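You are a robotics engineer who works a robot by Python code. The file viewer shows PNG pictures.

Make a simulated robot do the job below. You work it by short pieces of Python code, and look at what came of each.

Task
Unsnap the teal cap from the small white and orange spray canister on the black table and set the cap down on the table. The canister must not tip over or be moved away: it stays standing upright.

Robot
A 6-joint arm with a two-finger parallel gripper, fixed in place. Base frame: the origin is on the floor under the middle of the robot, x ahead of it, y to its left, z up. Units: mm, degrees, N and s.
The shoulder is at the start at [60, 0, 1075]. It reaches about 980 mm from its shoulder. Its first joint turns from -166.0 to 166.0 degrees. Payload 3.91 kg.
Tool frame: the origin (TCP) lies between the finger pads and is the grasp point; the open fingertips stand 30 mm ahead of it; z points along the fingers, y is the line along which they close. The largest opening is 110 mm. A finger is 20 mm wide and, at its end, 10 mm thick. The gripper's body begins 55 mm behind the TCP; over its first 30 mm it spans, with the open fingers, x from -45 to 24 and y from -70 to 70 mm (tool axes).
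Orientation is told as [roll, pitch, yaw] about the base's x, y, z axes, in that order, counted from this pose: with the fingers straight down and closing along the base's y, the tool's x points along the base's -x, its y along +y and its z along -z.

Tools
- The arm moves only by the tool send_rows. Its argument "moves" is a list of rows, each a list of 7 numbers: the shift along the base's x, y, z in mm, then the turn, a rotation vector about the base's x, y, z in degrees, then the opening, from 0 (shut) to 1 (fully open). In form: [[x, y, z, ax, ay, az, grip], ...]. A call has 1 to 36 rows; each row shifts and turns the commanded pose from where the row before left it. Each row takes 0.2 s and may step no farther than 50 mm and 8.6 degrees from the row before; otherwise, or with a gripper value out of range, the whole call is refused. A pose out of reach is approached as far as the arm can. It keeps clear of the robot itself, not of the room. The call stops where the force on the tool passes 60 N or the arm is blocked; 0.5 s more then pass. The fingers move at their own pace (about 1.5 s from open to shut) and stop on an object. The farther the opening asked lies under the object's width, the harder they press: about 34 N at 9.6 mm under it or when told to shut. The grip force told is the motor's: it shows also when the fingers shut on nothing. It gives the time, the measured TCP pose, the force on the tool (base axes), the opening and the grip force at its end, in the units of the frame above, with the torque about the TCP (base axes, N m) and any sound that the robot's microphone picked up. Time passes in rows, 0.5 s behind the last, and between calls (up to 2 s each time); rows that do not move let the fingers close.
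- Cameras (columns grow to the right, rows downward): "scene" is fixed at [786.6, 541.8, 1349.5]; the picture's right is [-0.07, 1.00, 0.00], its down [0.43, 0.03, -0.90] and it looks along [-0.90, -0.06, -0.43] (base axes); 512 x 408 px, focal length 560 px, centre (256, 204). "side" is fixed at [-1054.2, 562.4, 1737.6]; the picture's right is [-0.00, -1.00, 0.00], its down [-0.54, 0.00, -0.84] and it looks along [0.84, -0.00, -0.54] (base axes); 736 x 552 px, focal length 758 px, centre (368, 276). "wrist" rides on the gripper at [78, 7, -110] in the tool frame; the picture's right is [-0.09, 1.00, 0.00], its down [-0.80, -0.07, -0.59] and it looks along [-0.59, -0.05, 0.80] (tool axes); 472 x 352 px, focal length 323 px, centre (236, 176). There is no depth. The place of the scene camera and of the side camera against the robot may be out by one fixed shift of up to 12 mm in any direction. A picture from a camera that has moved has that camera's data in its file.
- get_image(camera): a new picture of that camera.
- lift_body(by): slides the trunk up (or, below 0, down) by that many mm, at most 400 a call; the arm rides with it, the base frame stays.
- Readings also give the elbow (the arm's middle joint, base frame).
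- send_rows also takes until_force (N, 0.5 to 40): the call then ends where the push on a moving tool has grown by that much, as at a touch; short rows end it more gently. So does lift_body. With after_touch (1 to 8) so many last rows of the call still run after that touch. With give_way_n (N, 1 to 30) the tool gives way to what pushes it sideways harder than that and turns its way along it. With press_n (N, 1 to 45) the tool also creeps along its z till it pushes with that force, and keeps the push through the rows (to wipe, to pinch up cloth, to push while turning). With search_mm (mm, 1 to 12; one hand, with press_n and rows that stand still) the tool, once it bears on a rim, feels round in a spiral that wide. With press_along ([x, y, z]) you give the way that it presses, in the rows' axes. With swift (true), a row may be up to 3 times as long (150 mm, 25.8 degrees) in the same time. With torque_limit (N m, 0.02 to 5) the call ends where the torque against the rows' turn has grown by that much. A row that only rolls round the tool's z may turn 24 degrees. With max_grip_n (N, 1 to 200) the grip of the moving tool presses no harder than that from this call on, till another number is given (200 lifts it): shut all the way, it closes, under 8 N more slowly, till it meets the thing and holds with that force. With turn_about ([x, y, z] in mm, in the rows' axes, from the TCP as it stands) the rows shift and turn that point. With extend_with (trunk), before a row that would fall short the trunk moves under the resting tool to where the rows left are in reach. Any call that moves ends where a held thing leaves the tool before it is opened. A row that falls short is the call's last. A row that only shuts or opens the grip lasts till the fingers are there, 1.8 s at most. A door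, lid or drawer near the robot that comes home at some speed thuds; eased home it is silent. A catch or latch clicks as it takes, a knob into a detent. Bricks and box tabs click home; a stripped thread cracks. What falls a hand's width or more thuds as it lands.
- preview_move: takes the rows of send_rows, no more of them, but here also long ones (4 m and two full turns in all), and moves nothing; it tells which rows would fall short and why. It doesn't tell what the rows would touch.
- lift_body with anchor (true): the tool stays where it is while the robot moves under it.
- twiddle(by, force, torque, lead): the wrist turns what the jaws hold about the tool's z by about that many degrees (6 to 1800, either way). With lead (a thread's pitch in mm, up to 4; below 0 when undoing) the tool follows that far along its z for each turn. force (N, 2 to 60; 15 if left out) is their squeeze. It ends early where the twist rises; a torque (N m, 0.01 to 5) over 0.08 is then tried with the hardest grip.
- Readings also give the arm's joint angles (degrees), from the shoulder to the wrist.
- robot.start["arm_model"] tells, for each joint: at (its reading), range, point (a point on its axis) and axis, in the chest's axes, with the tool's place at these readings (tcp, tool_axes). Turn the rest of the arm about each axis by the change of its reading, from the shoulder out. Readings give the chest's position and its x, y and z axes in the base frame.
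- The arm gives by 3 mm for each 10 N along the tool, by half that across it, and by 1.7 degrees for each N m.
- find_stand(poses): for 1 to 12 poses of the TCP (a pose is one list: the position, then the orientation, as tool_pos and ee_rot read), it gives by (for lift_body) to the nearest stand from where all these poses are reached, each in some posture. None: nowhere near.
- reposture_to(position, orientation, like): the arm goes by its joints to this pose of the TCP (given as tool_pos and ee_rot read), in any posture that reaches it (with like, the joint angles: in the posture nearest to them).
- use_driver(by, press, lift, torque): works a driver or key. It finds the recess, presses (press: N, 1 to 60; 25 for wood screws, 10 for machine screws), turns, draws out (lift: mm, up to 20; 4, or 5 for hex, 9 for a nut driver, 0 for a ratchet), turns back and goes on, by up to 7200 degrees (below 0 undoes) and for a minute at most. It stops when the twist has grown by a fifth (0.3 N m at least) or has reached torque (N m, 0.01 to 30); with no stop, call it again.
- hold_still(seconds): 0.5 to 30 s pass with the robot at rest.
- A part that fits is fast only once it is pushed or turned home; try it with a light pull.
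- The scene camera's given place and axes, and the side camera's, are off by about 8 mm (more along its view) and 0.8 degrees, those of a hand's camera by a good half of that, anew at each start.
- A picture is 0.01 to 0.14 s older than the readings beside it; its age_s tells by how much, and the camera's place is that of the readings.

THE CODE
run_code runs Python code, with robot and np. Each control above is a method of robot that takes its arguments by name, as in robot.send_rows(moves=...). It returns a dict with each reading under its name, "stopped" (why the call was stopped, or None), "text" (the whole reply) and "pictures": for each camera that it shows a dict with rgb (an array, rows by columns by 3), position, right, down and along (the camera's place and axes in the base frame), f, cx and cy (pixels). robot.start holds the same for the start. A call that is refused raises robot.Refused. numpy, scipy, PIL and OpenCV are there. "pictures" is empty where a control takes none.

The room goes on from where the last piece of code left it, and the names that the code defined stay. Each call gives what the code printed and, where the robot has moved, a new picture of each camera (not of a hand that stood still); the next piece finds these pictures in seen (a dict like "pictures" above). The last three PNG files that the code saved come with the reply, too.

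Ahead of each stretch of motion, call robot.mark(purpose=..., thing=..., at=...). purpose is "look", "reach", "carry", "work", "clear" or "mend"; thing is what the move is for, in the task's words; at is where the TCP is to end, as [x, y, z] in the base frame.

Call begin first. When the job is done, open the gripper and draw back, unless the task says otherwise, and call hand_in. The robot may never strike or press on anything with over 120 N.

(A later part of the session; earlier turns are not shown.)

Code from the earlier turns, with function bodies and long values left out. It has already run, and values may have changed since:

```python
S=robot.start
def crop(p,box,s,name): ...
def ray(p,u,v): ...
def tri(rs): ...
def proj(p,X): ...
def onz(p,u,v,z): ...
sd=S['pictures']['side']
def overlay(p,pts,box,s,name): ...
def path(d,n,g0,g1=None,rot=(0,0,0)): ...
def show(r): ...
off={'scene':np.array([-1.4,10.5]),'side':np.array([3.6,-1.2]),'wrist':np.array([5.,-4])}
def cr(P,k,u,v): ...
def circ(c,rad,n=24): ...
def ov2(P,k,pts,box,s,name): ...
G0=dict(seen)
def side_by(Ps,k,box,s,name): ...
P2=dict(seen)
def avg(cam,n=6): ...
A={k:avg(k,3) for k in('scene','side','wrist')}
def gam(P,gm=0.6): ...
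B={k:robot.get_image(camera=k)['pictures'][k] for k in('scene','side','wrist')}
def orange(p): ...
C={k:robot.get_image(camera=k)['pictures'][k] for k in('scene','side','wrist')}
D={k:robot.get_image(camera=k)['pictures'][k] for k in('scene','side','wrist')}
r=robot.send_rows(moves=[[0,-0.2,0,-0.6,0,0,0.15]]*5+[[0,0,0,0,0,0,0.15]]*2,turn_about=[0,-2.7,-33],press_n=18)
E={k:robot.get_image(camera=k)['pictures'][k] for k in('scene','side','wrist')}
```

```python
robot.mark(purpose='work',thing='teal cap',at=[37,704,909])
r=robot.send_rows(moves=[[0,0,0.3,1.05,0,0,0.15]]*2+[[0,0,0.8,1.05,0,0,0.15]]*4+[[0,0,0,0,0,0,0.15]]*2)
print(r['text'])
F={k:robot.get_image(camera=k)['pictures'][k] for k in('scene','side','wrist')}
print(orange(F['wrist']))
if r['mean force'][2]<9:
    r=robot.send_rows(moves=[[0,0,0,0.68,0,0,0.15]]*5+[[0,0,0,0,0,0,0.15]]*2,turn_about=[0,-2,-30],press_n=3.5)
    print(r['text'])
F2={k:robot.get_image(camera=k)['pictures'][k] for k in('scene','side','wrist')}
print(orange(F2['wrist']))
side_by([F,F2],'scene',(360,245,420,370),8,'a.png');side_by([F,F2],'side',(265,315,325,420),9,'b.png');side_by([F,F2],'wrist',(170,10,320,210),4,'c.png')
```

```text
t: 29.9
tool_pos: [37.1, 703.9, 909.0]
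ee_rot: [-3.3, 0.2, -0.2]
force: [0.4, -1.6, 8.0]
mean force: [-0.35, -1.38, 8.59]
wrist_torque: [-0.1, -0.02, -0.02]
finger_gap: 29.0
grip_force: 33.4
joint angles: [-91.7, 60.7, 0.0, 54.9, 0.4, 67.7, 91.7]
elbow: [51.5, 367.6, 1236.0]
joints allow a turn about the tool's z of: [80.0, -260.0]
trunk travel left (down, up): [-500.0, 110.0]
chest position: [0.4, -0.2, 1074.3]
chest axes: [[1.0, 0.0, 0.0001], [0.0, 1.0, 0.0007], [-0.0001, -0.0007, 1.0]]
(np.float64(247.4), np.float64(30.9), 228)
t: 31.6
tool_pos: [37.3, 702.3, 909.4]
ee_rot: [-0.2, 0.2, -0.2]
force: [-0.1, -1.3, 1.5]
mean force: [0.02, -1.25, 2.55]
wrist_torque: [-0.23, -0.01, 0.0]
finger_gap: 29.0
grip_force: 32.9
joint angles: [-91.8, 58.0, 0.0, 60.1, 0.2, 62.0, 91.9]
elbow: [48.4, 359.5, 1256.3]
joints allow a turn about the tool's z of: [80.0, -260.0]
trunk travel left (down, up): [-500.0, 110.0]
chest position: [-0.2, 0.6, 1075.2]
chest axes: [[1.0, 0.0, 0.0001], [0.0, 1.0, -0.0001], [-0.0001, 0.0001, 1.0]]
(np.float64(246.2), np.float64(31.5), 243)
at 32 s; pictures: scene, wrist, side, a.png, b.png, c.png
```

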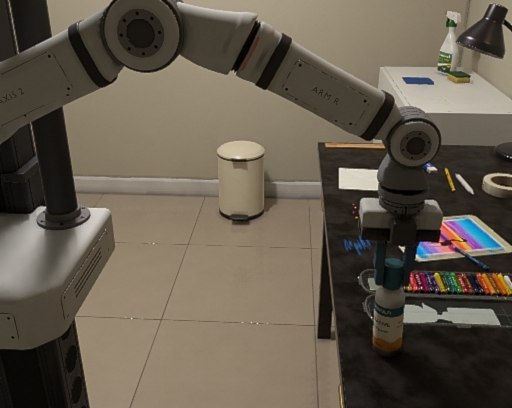

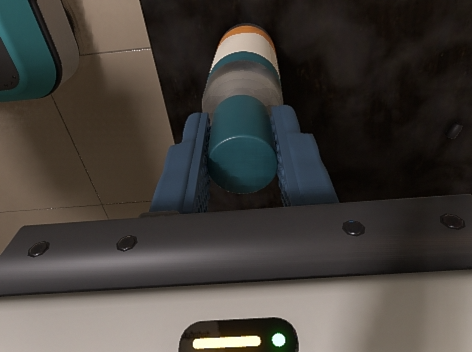

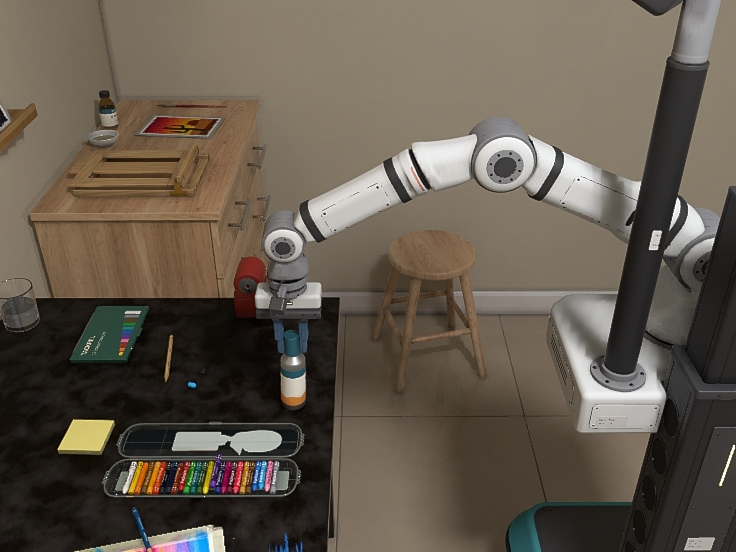

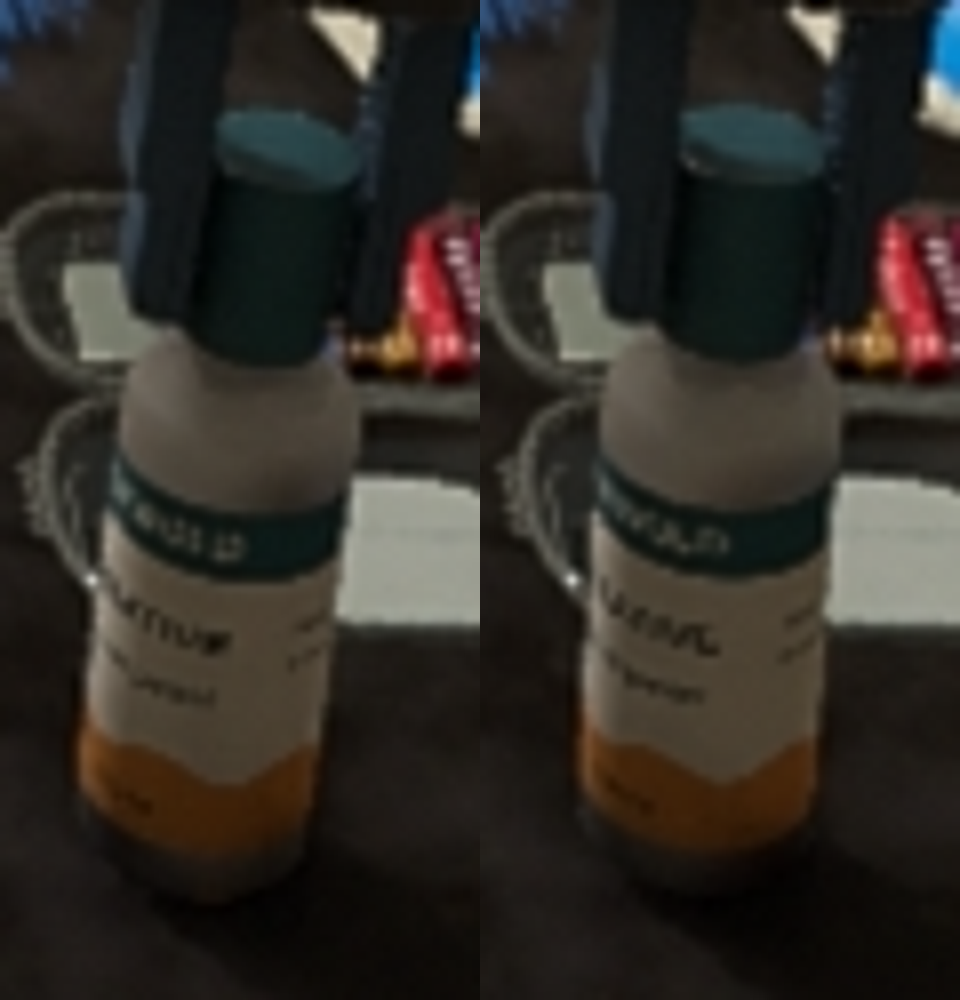

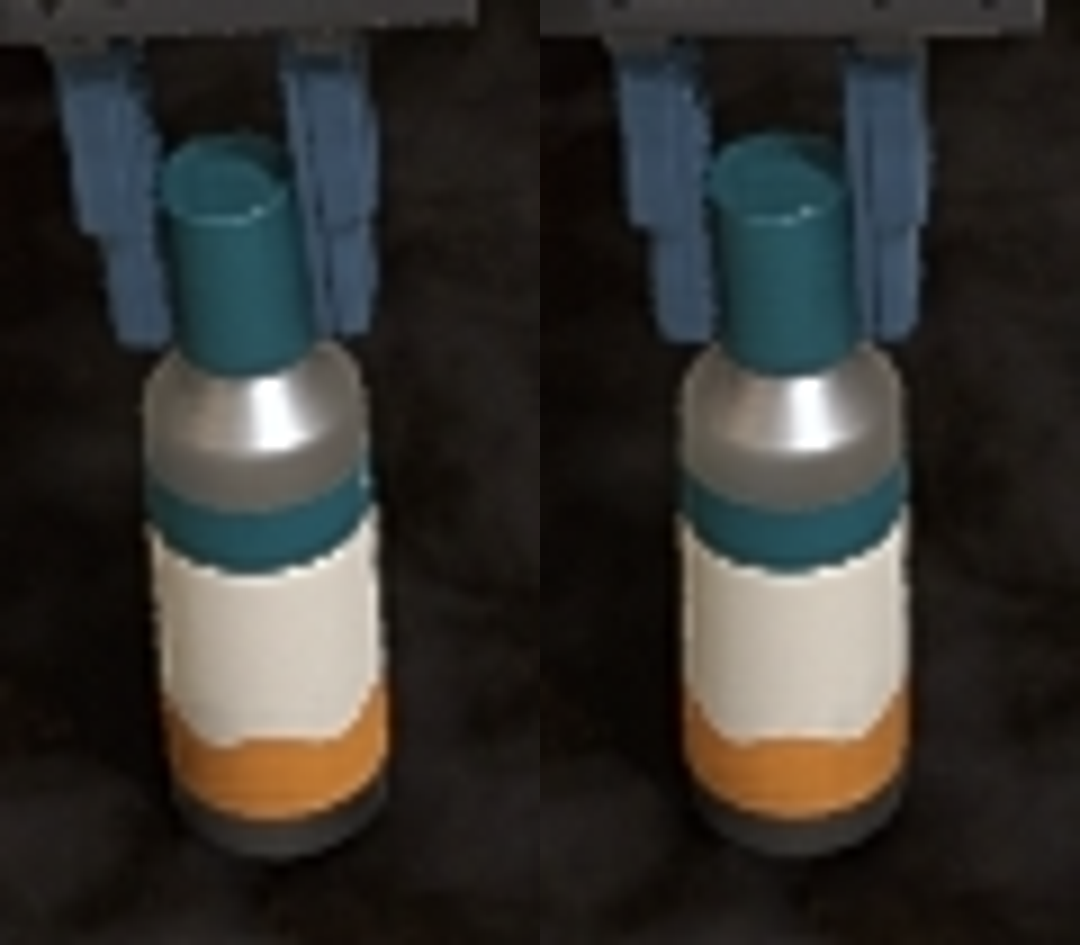

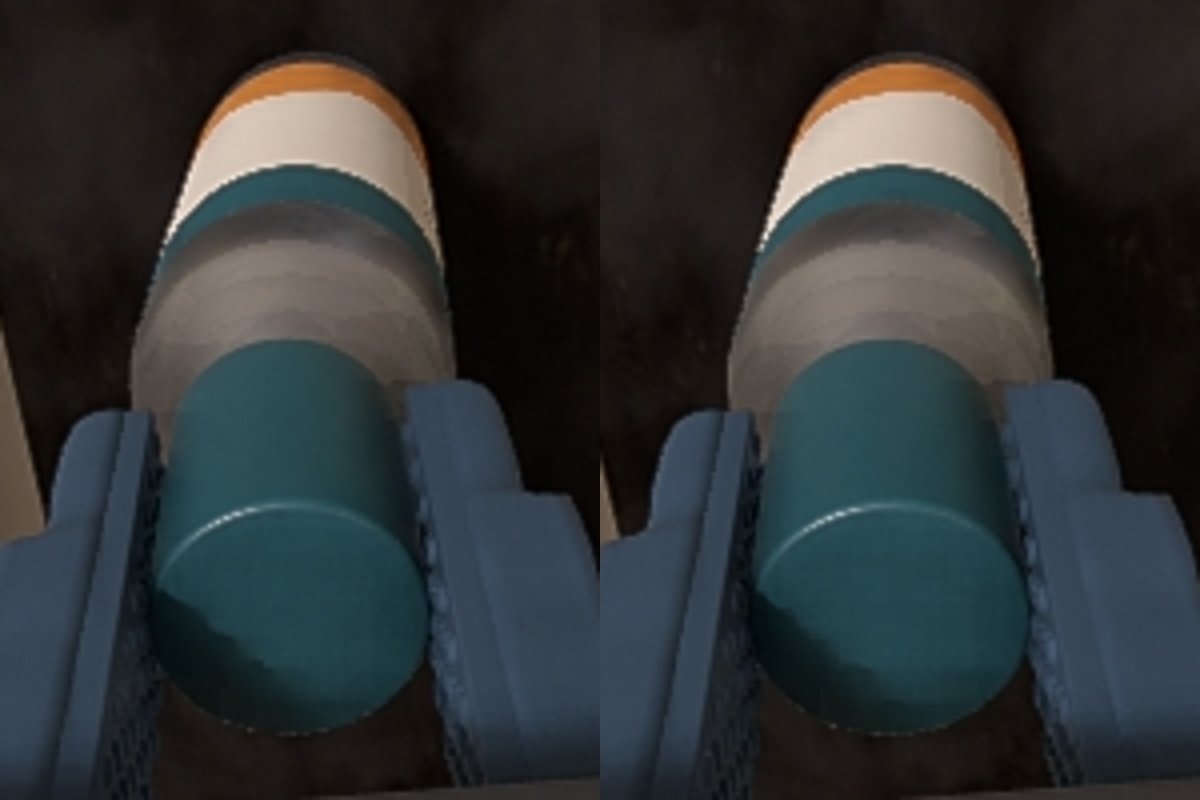

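```python
robot.mark(purpose='work',thing='teal cap',at=[37,705,900])
r=robot.send_rows(moves=[[0,0,0.6,-0.85,0,0,0.15]]*2+[[0,0,0,-0.85,0,0,0.15]]*2,turn_about=[0,-0.2,-30])
print(r['text'])
r=robot.send_rows(moves=[[0,0,0,0,0,0,0.15]]*3+[[0,-0.06,-2,0,0,0,0.15]]*11,max_grip_n=5,until_force=28)
print(r['text'])
K={k:robot.get_image(camera=k)['pictures'][k] for k in('scene','side','wrist')}
print(orange(K['wrist']))
side_by([F,K],'scene',(360,245,420,370),8,'a.png');side_by([F,K],'side',(265,315,325,420),9,'b.png');side_by([F,K],'wrist',(170,10,320,230),4,'c.png')
```

```text
t: 32.8
tool_pos: [36.2, 706.0, 908.1]
ee_rot: [-3.3, 0.0, -0.2]
force: [0.3, 0.4, -2.1]
wrist_torque: [0.02, -0.02, -0.03]
finger_gap: 29.0
grip_force: 33.7
joint angles: [-91.8, 60.8, 0.0, 54.6, 0.1, 67.9, 92.0]
elbow: [44.5, 369.4, 1234.9]
joints allow a turn about the tool's z of: [80.0, -260.0]
trunk travel left (down, up): [-500.0, 110.0]
chest position: [-0.2, 0.9, 1075.2]
chest axes: [[1.0, 0.0, 0.0], [0.0, 1.0, -0.0003], [0.0, 0.0003, 1.0]]
t: 35.8
tool_pos: [38.7, 704.6, 897.0]
ee_rot: [-2.9, -0.1, 0.2]
force: [0.4, -0.8, 18.0]
wrist_torque: [0.01, 0.0, -0.01]
finger_gap: 31.1
grip_force: 6.8
joint angles: [-91.8, 61.4, 0.0, 55.3, 0.0, 66.1, 91.5]
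elbow: [48.0, 369.3, 1234.3]
joints allow a turn about the tool's z of: [80.0, -260.0]
trunk travel left (down, up): [-500.0, 110.0]
chest position: [0.5, -0.7, 1075.1]
chest axes: [[1.0, 0.0, 0.0001], [0.0, 1.0, 0.0014], [-0.0001, -0.0014, 1.0]]
(np.float64(244.7), np.float64(33.9), 272)
at 36 s; pictures: scene, wrist, side, a.png, b.png, c.png
```

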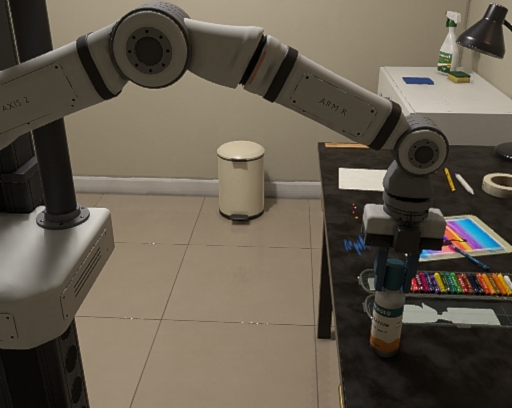

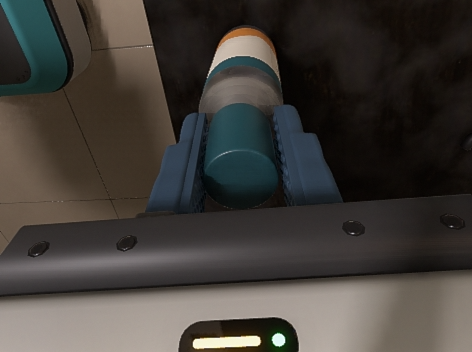

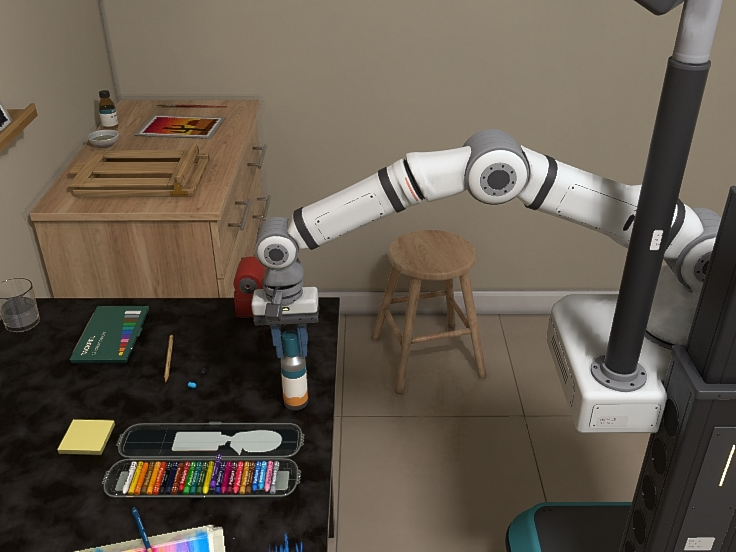

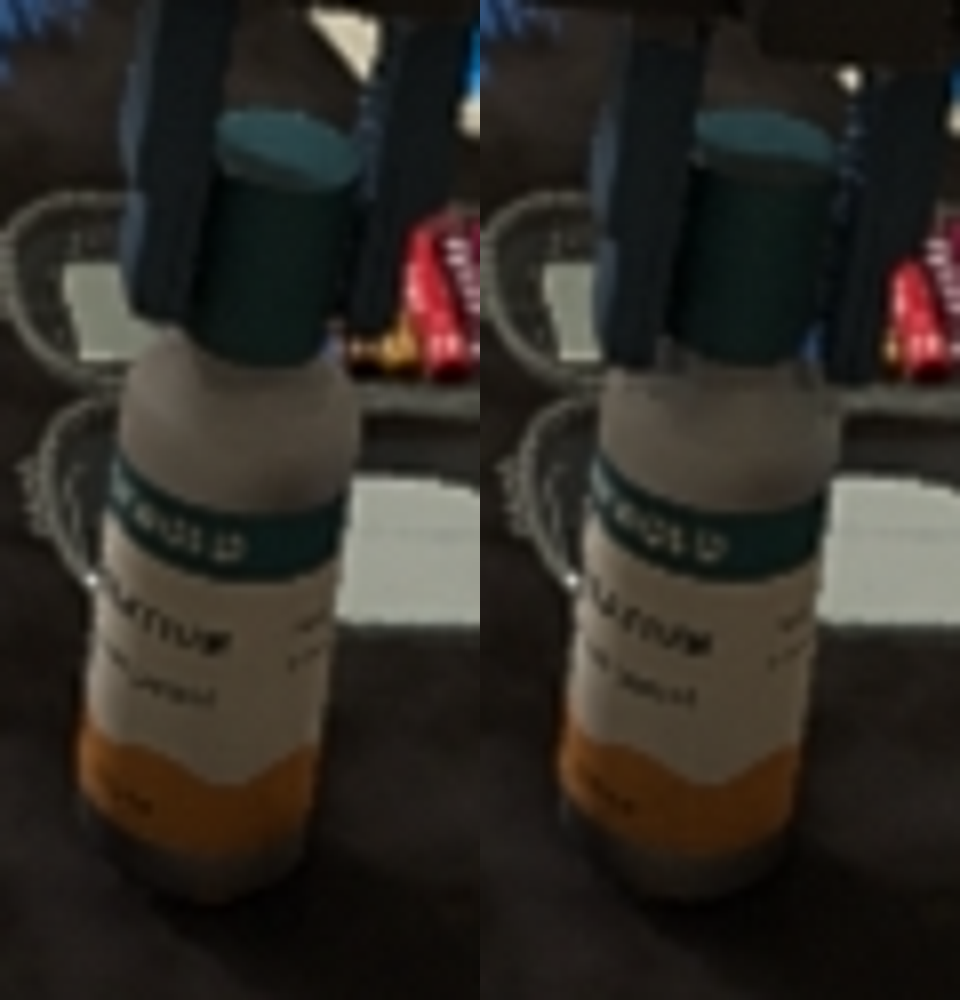

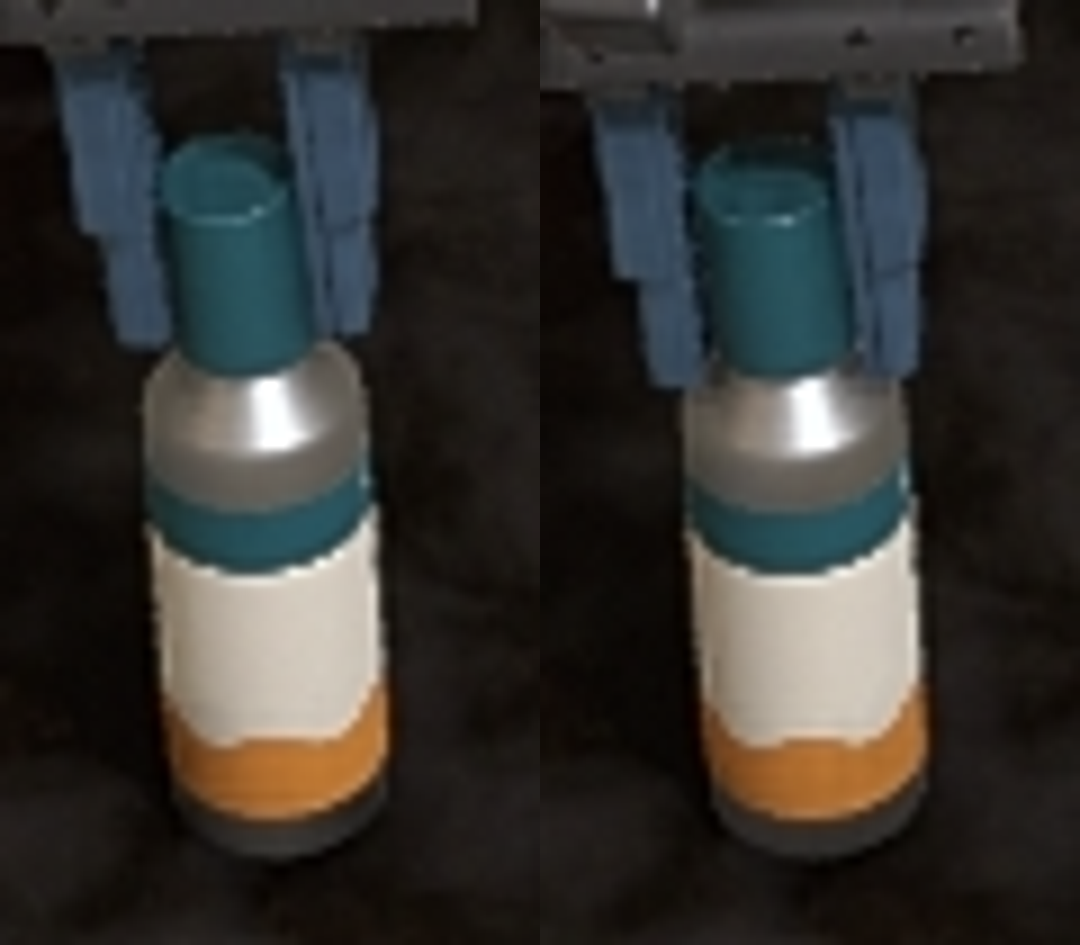

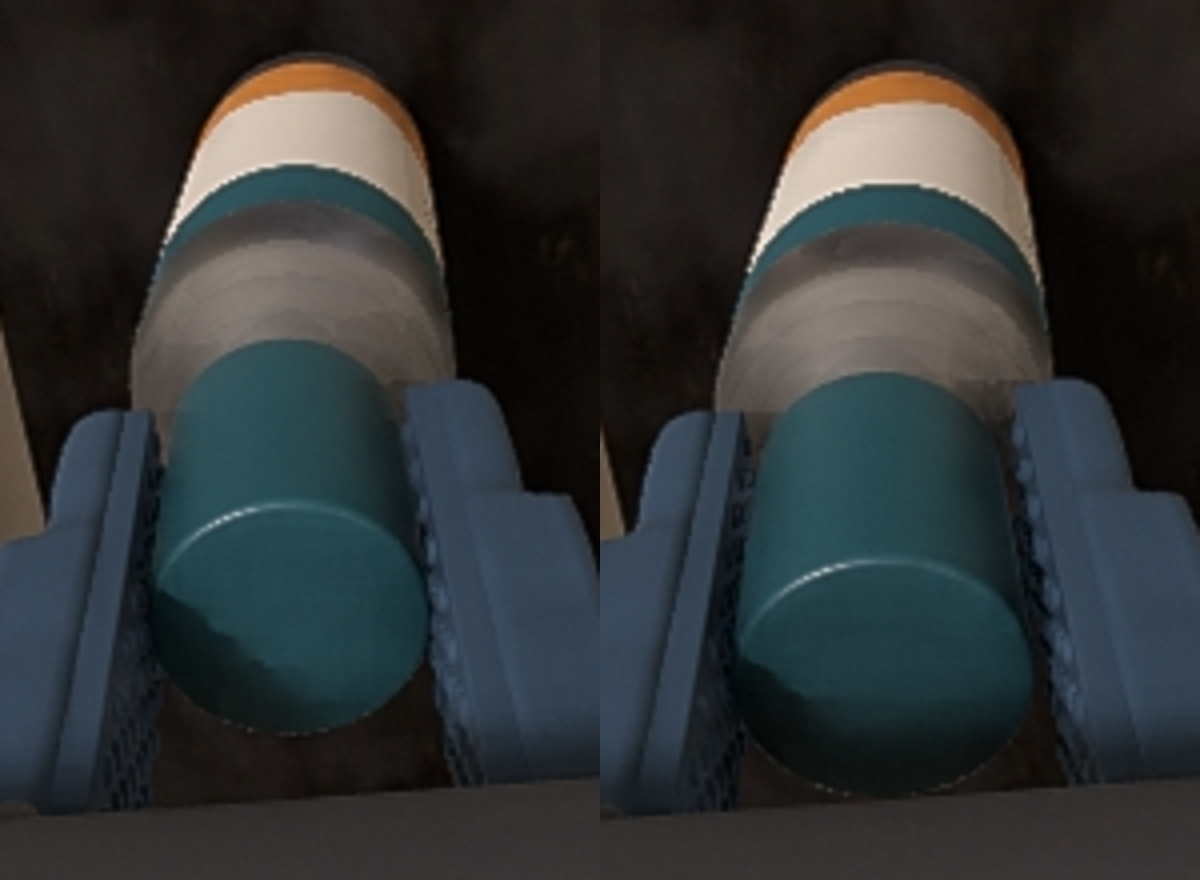

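```python
robot.mark(purpose='work',thing='teal cap',at=[37.5,705,912])
r=robot.send_rows(moves=[[0,0,0,0,0,0,0.15]]*3,max_grip_n=200)
print(r['text'])
L0={k:robot.get_image(camera=k)['pictures'][k] for k in('scene','side','wrist')}
r=robot.send_rows(moves=[[0,0,24,0,0,0,0.15]]+[[0,0,0,0,0,0,0.15]]*4)
print(r['text'])
L={k:robot.get_image(camera=k)['pictures'][k] for k in('scene','side','wrist')}
print(orange(L0['wrist']),orange(L['wrist']))
side_by([L0,L],'scene',(360,235,420,370),8,'a.png');side_by([L0,L],'side',(265,310,325,420),9,'b.png');side_by([L0,L],'wrist',(170,10,320,230),4,'c.png')
```

```text
t: 36.5
tool_pos: [38.7, 704.7, 896.8]
ee_rot: [-2.8, 0.0, 0.2]
force: [0.5, -0.3, 18.3]
mean force: [0.18, -0.21, 18.28]
wrist_torque: [0.05, 0.0, -0.03]
finger_gap: 30.8
grip_force: 32.3
joint angles: [-91.8, 61.3, 0.0, 55.4, 0.0, 66.0, 91.5]
elbow: [46.6, 369.3, 1236.3]
joints allow a turn about the tool's z of: [80.0, -260.0]
trunk travel left (down, up): [-500.0, 110.0]
chest position: [0.5, -0.7, 1075.0]
chest axes: [[1.0, 0.0, 0.0001], [0.0, 1.0, 0.0014], [-0.0001, -0.0014, 1.0]]
t: 37.6
tool_pos: [36.4, 705.0, 911.3]
ee_rot: [-3.2, -0.2, 0.2]
force: [0.1, -1.4, 0.3]
mean force: [0.22, -0.54, 0.28]
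wrist_torque: [0.02, -0.02, 0.01]
finger_gap: 29.0
grip_force: 33.1
joint angles: [-91.9, 60.2, 0.0, 55.4, 0.0, 67.6, 91.7]
elbow: [46.1, 366.8, 1240.1]
joints allow a turn about the tool's z of: [80.0, -260.0]
trunk travel left (down, up): [-500.0, 110.0]
chest position: [0.2, -0.1, 1074.6]
chest axes: [[1.0, 0.0, 0.0], [0.0, 1.0, -0.0001], [0.0, 0.0001, 1.0]]
heard: pop
(np.float64(242.9), np.float64(33.4), 257) (np.float64(244.9), np.float64(30.1), 224)
at 38 s; pictures: scene, wrist, side, a.png, b.png, c.png
```

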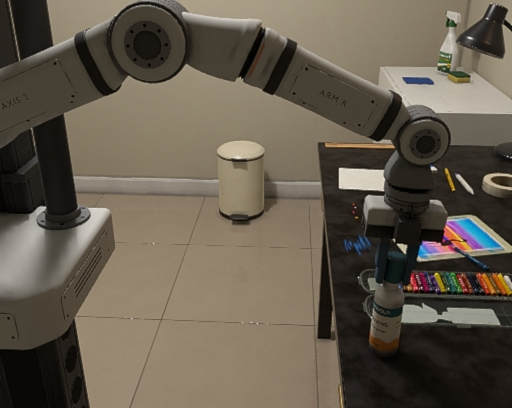

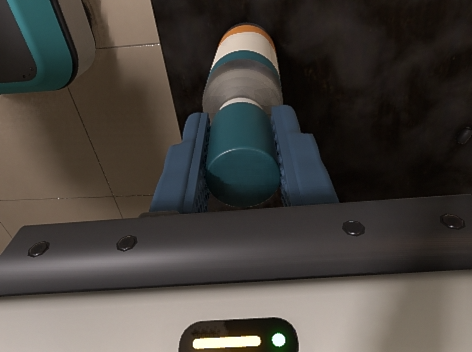

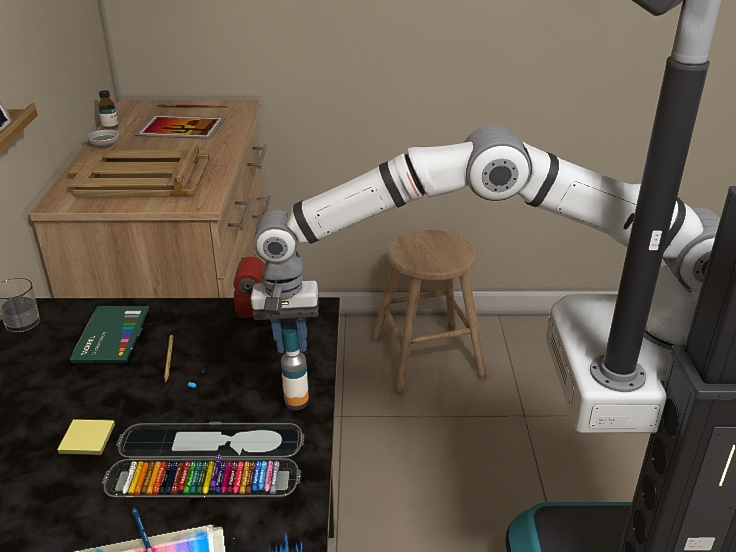

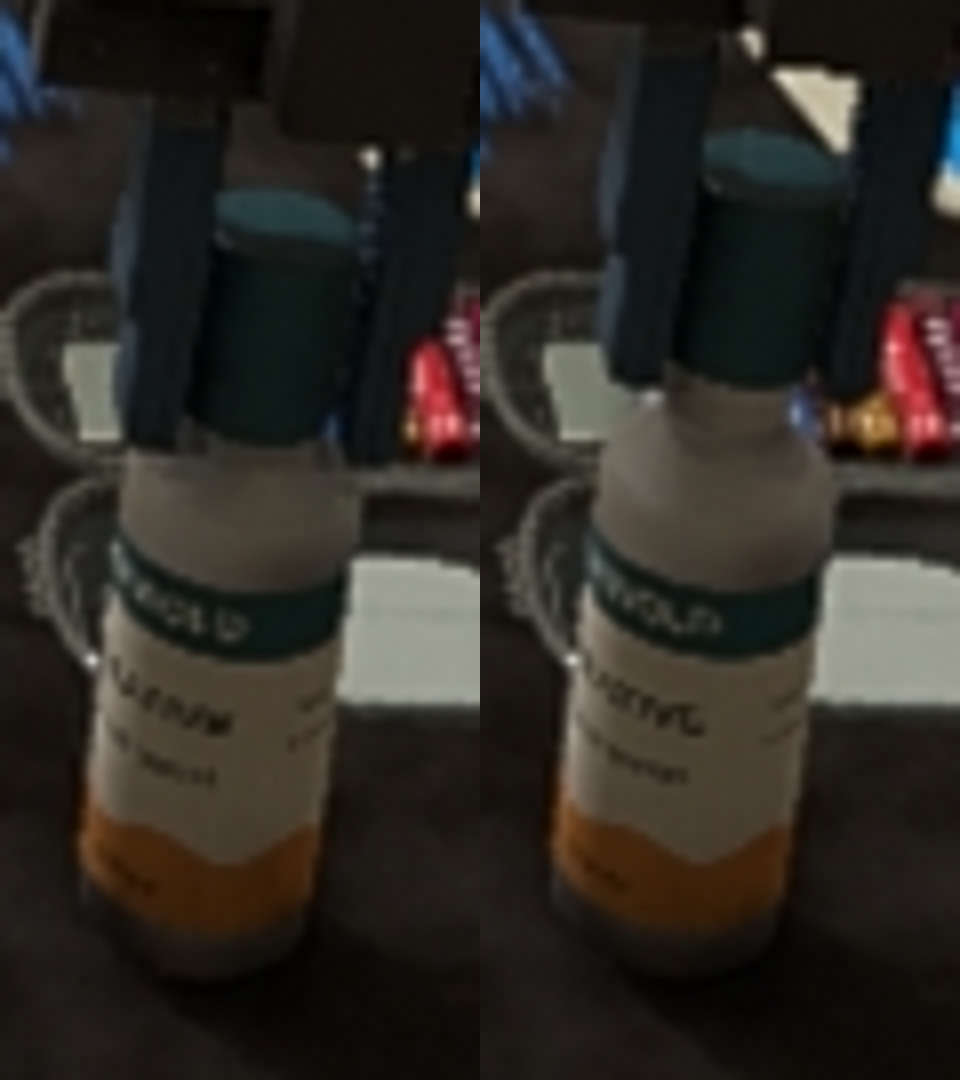

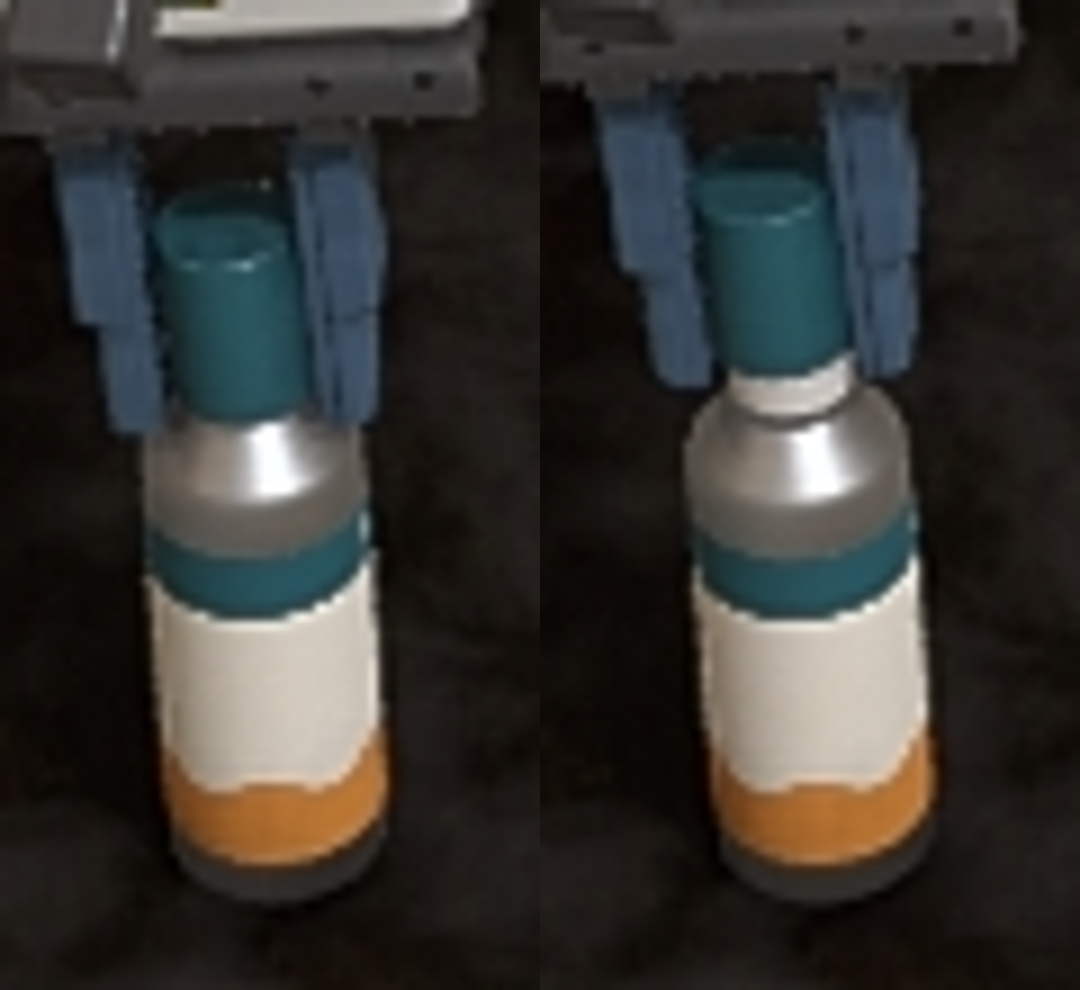

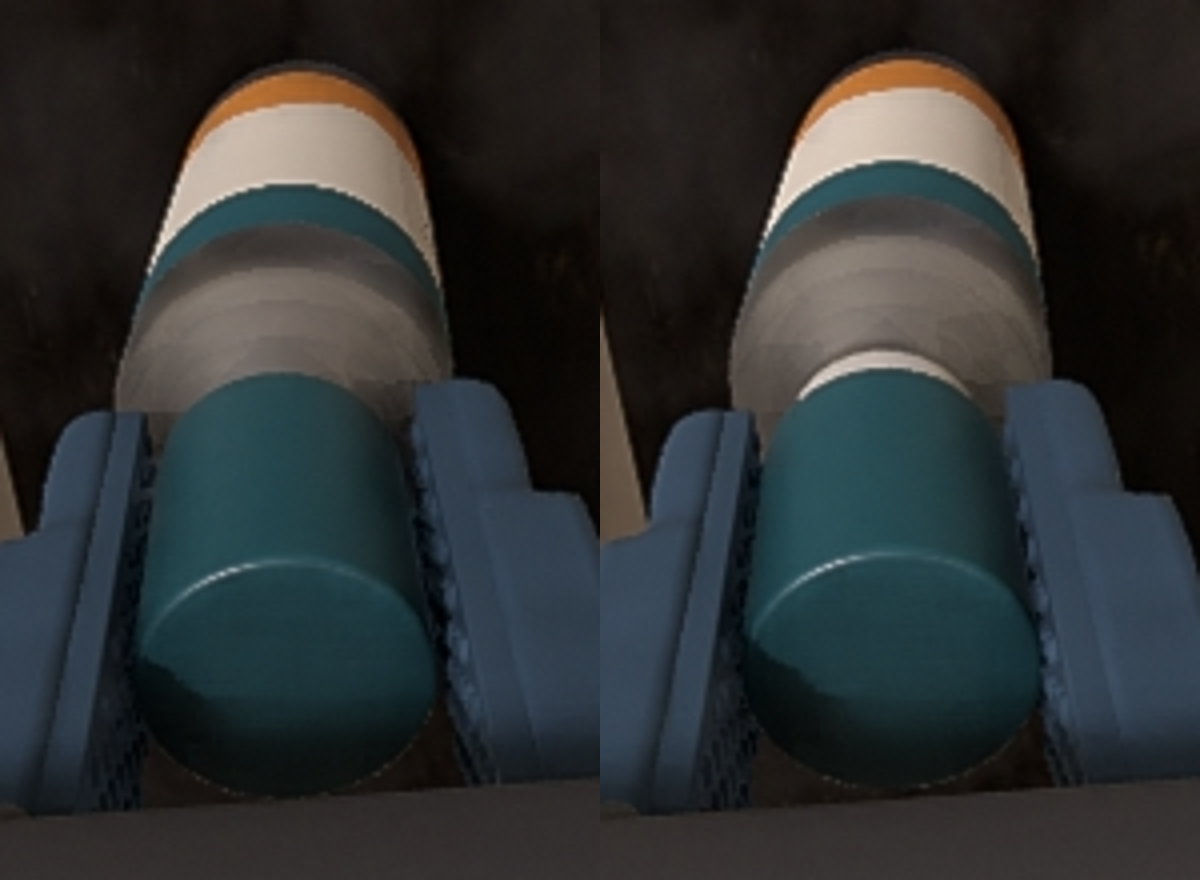

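```python
for n,(u,v) in dict(blue=(192,385),dark=(204,371),sharp1=(236,317),sharp2=(267,317),pencil=(168,360),box=(290,424),edge1=(339,298),edge2=(333,450)).items():
    print(n,np.round(onz(sd,u-off['side'][0],v-off['side'][1],752)))
spot=np.array([125,780,752.])
ov2(L,'side',circ(spot,15)+circ(spot,35),(150,280,360,450),5,'a.png')
```

```text
blue [ 89. 913. 752.]
dark [132. 897. 752.]
sharp1 [318. 860. 752.]
sharp2 [318. 791. 752.]
pencil [167. 978. 752.]
box [-21. 710. 752.]
edge1 [393. 634. 752.]
edge2 [-86. 628. 752.]
at 38 s; pictures: a.png
```

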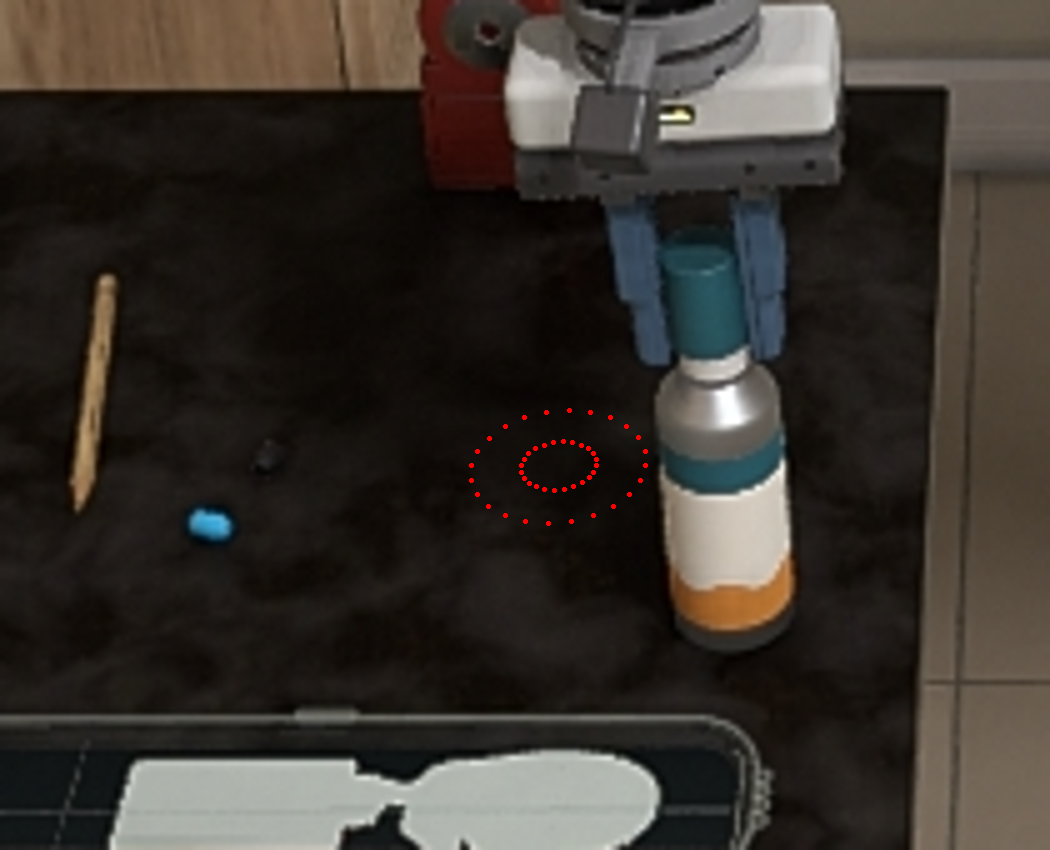

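```python
robot.mark(purpose='carry',thing='teal cap',at=[135,785,782])
r=robot.send_rows(moves=[[0,-0.8,4,0.6,0,0,0.15],[0,-0.8,7,0.9,0,0,0.15],[0,-0.6,10,0.9,0,0,0.15],[0,-0.4,12,0.9,0,0,0.15],[0,0,9,0,0,0,0.15],[0,0,4,0,0,0,0.15]])
print(r['text'])
M={k:robot.get_image(camera=k)['pictures'][k] for k in('scene','side','wrist')}
side_by([S['pictures'],M],'scene',(360,215,425,370),7,'a.png');side_by([S['pictures'],M],'side',(265,290,325,420),8,'b.png')
```

```text
t: 39.3
tool_pos: [35.4, 702.0, 956.4]
ee_rot: [-0.1, 0.1, 0.2]
force: [-0.3, -0.3, 0.4]
wrist_torque: [0.03, -0.02, -0.01]
finger_gap: 29.0
grip_force: 33.3
joint angles: [-91.9, 54.7, 0.0, 59.0, 0.1, 66.4, 91.7]
elbow: [48.7, 347.3, 1274.6]
joints allow a turn about the tool's z of: [80.0, -260.0]
trunk travel left (down, up): [-500.0, 110.0]
chest position: [0.2, 0.0, 1074.6]
chest axes: [[1.0, 0.0, 0.0], [0.0, 1.0, -0.0001], [0.0, 0.0001, 1.0]]
at 39 s; pictures: scene, wrist, side, a.png, b.png
```

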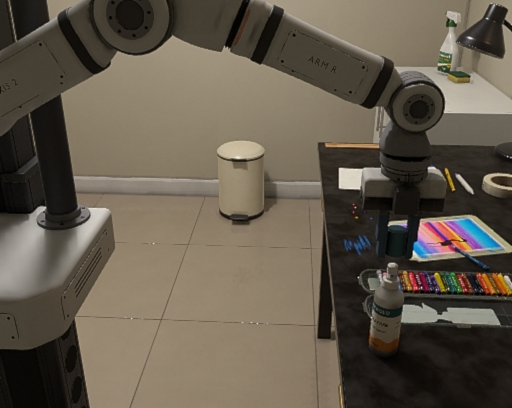

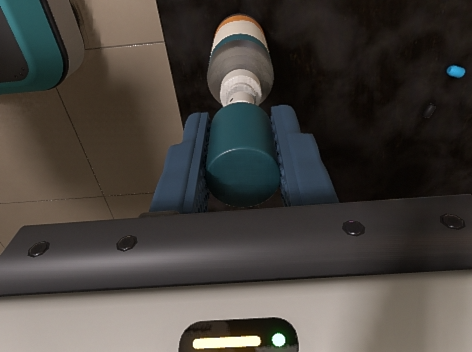

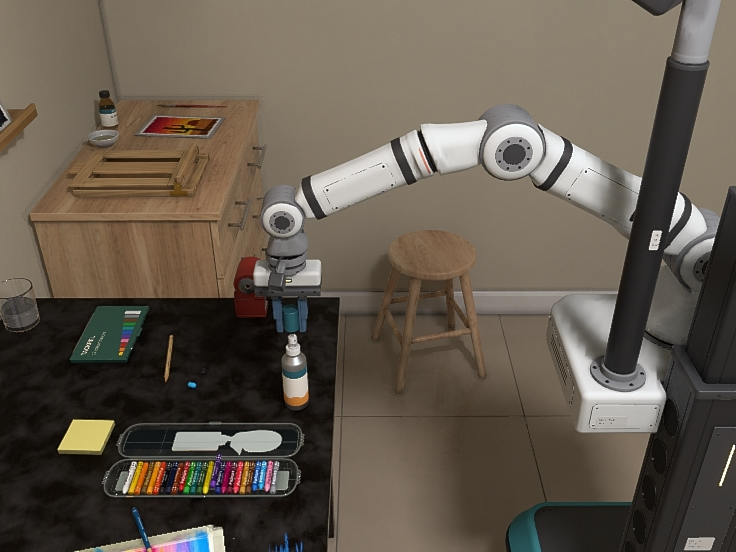

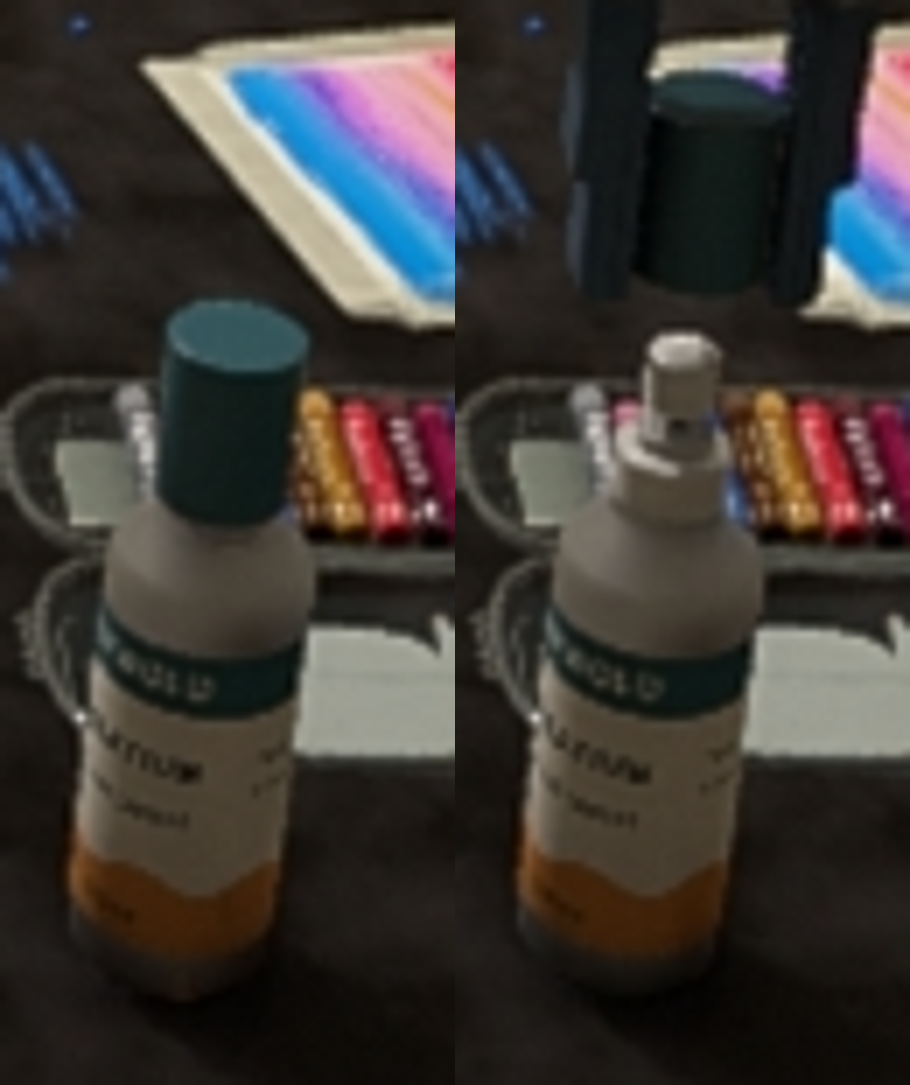

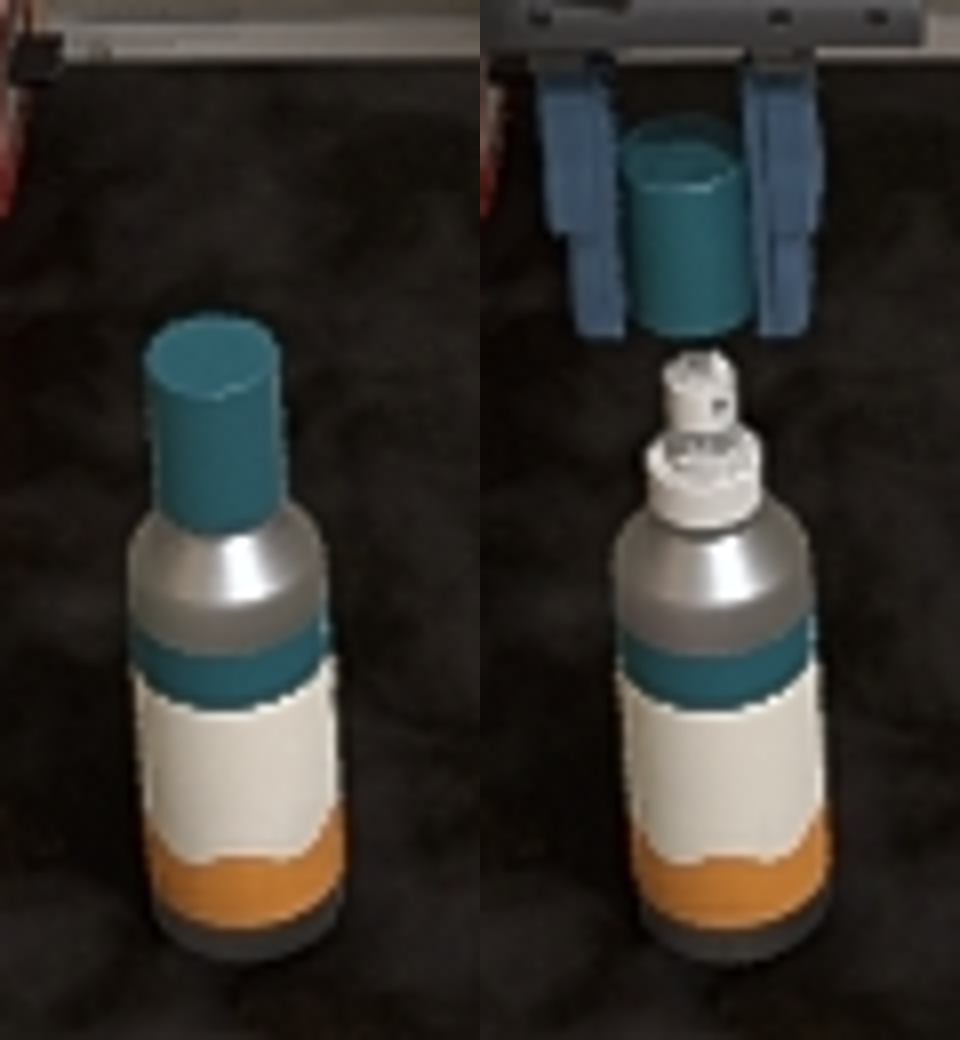

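```python
p0=np.array(r['tool_pos']);p1=np.array([115,768,962.]);p2=np.array([135,785,940.]);p3=np.array([135,785,796.])
t=0.5-0.5*np.cos(np.pi*np.linspace(0,1,13))
Q=[(1-s)**3*p0+3*(1-s)**2*s*p1+3*(1-s)*s*s*p2+s**3*p3 for s in t]
rows=[list(Q[i+1]-Q[i])+[0,0,0,0.15] for i in range(12)]
print(np.round(Q).tolist(),max(np.linalg.norm(x[:3]) for x in rows))
robot.mark(purpose='carry',thing='teal cap',at=[135,785,782])
r=robot.send_rows(moves=rows); show(r)
if not r['stopped']:
    r=robot.send_rows(moves=[[0,0,-2,0,0,0,0.15]]*12,until_force=2)
    print(r['text'])
N={k:robot.get_image(camera=k)['pictures'][k] for k in('scene','side','wrist')}
side_by([N],'scene',(360,250,512,408),6,'a.png');side_by([N],'side',(205,300,325,420),8,'b.png')
```

```text
[[35.0, 702.0, 956.0], [39.0, 705.0, 957.0], [51.0, 715.0, 957.0], [67.0, 728.0, 957.0], [85.0, 743.0, 954.0], [101.0, 757.0, 946.0], [115.0, 768.0, 932.0], [125.0, 776.0, 911.0], [131.0, 781.0, 883.0], [134.0, 784.0, 852.0], [135.0, 785.0, 823.0], [135.0, 785.0, 803.0], [135.0, 785.0, 796.0]] 31.12931158931503
{'stopped': None, 't': 41.5, 'tool_pos': [119.5, 770.1, 924.5], 'ee_rot': [-0.1, 0.1, 0.2], 'force': [0.5, -0.9, 0.6], 'wrist_torque': [0.01, 0.02, -0.01], 'finger_gap': 29.0, 'grip_force': 32.9}
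t: 44.4
tool_pos: [121.8, 766.8, 901.2]
ee_rot: [-0.1, 0.1, 0.2]
force: [0.2, -0.1, -0.5]
wrist_torque: [-0.01, 0.04, 0.02]
finger_gap: 29.0
grip_force: 33.7
joint angles: [-85.4, 77.9, 0.0, 22.8, 0.1, 79.4, 85.2]
elbow: [94.3, 400.4, 1140.0]
joints allow a turn about the tool's z of: [80.0, -250.0]
trunk travel left (down, up): [-513.0, 97.0]
chest position: [-0.1, 0.3, 1090.5]
chest axes: [[1.0, 0.0, 0.0001], [0.0, 1.0, 0.0], [-0.0001, 0.0, 1.0]]
at 44 s; pictures: scene, wrist, side, a.png, b.png
```

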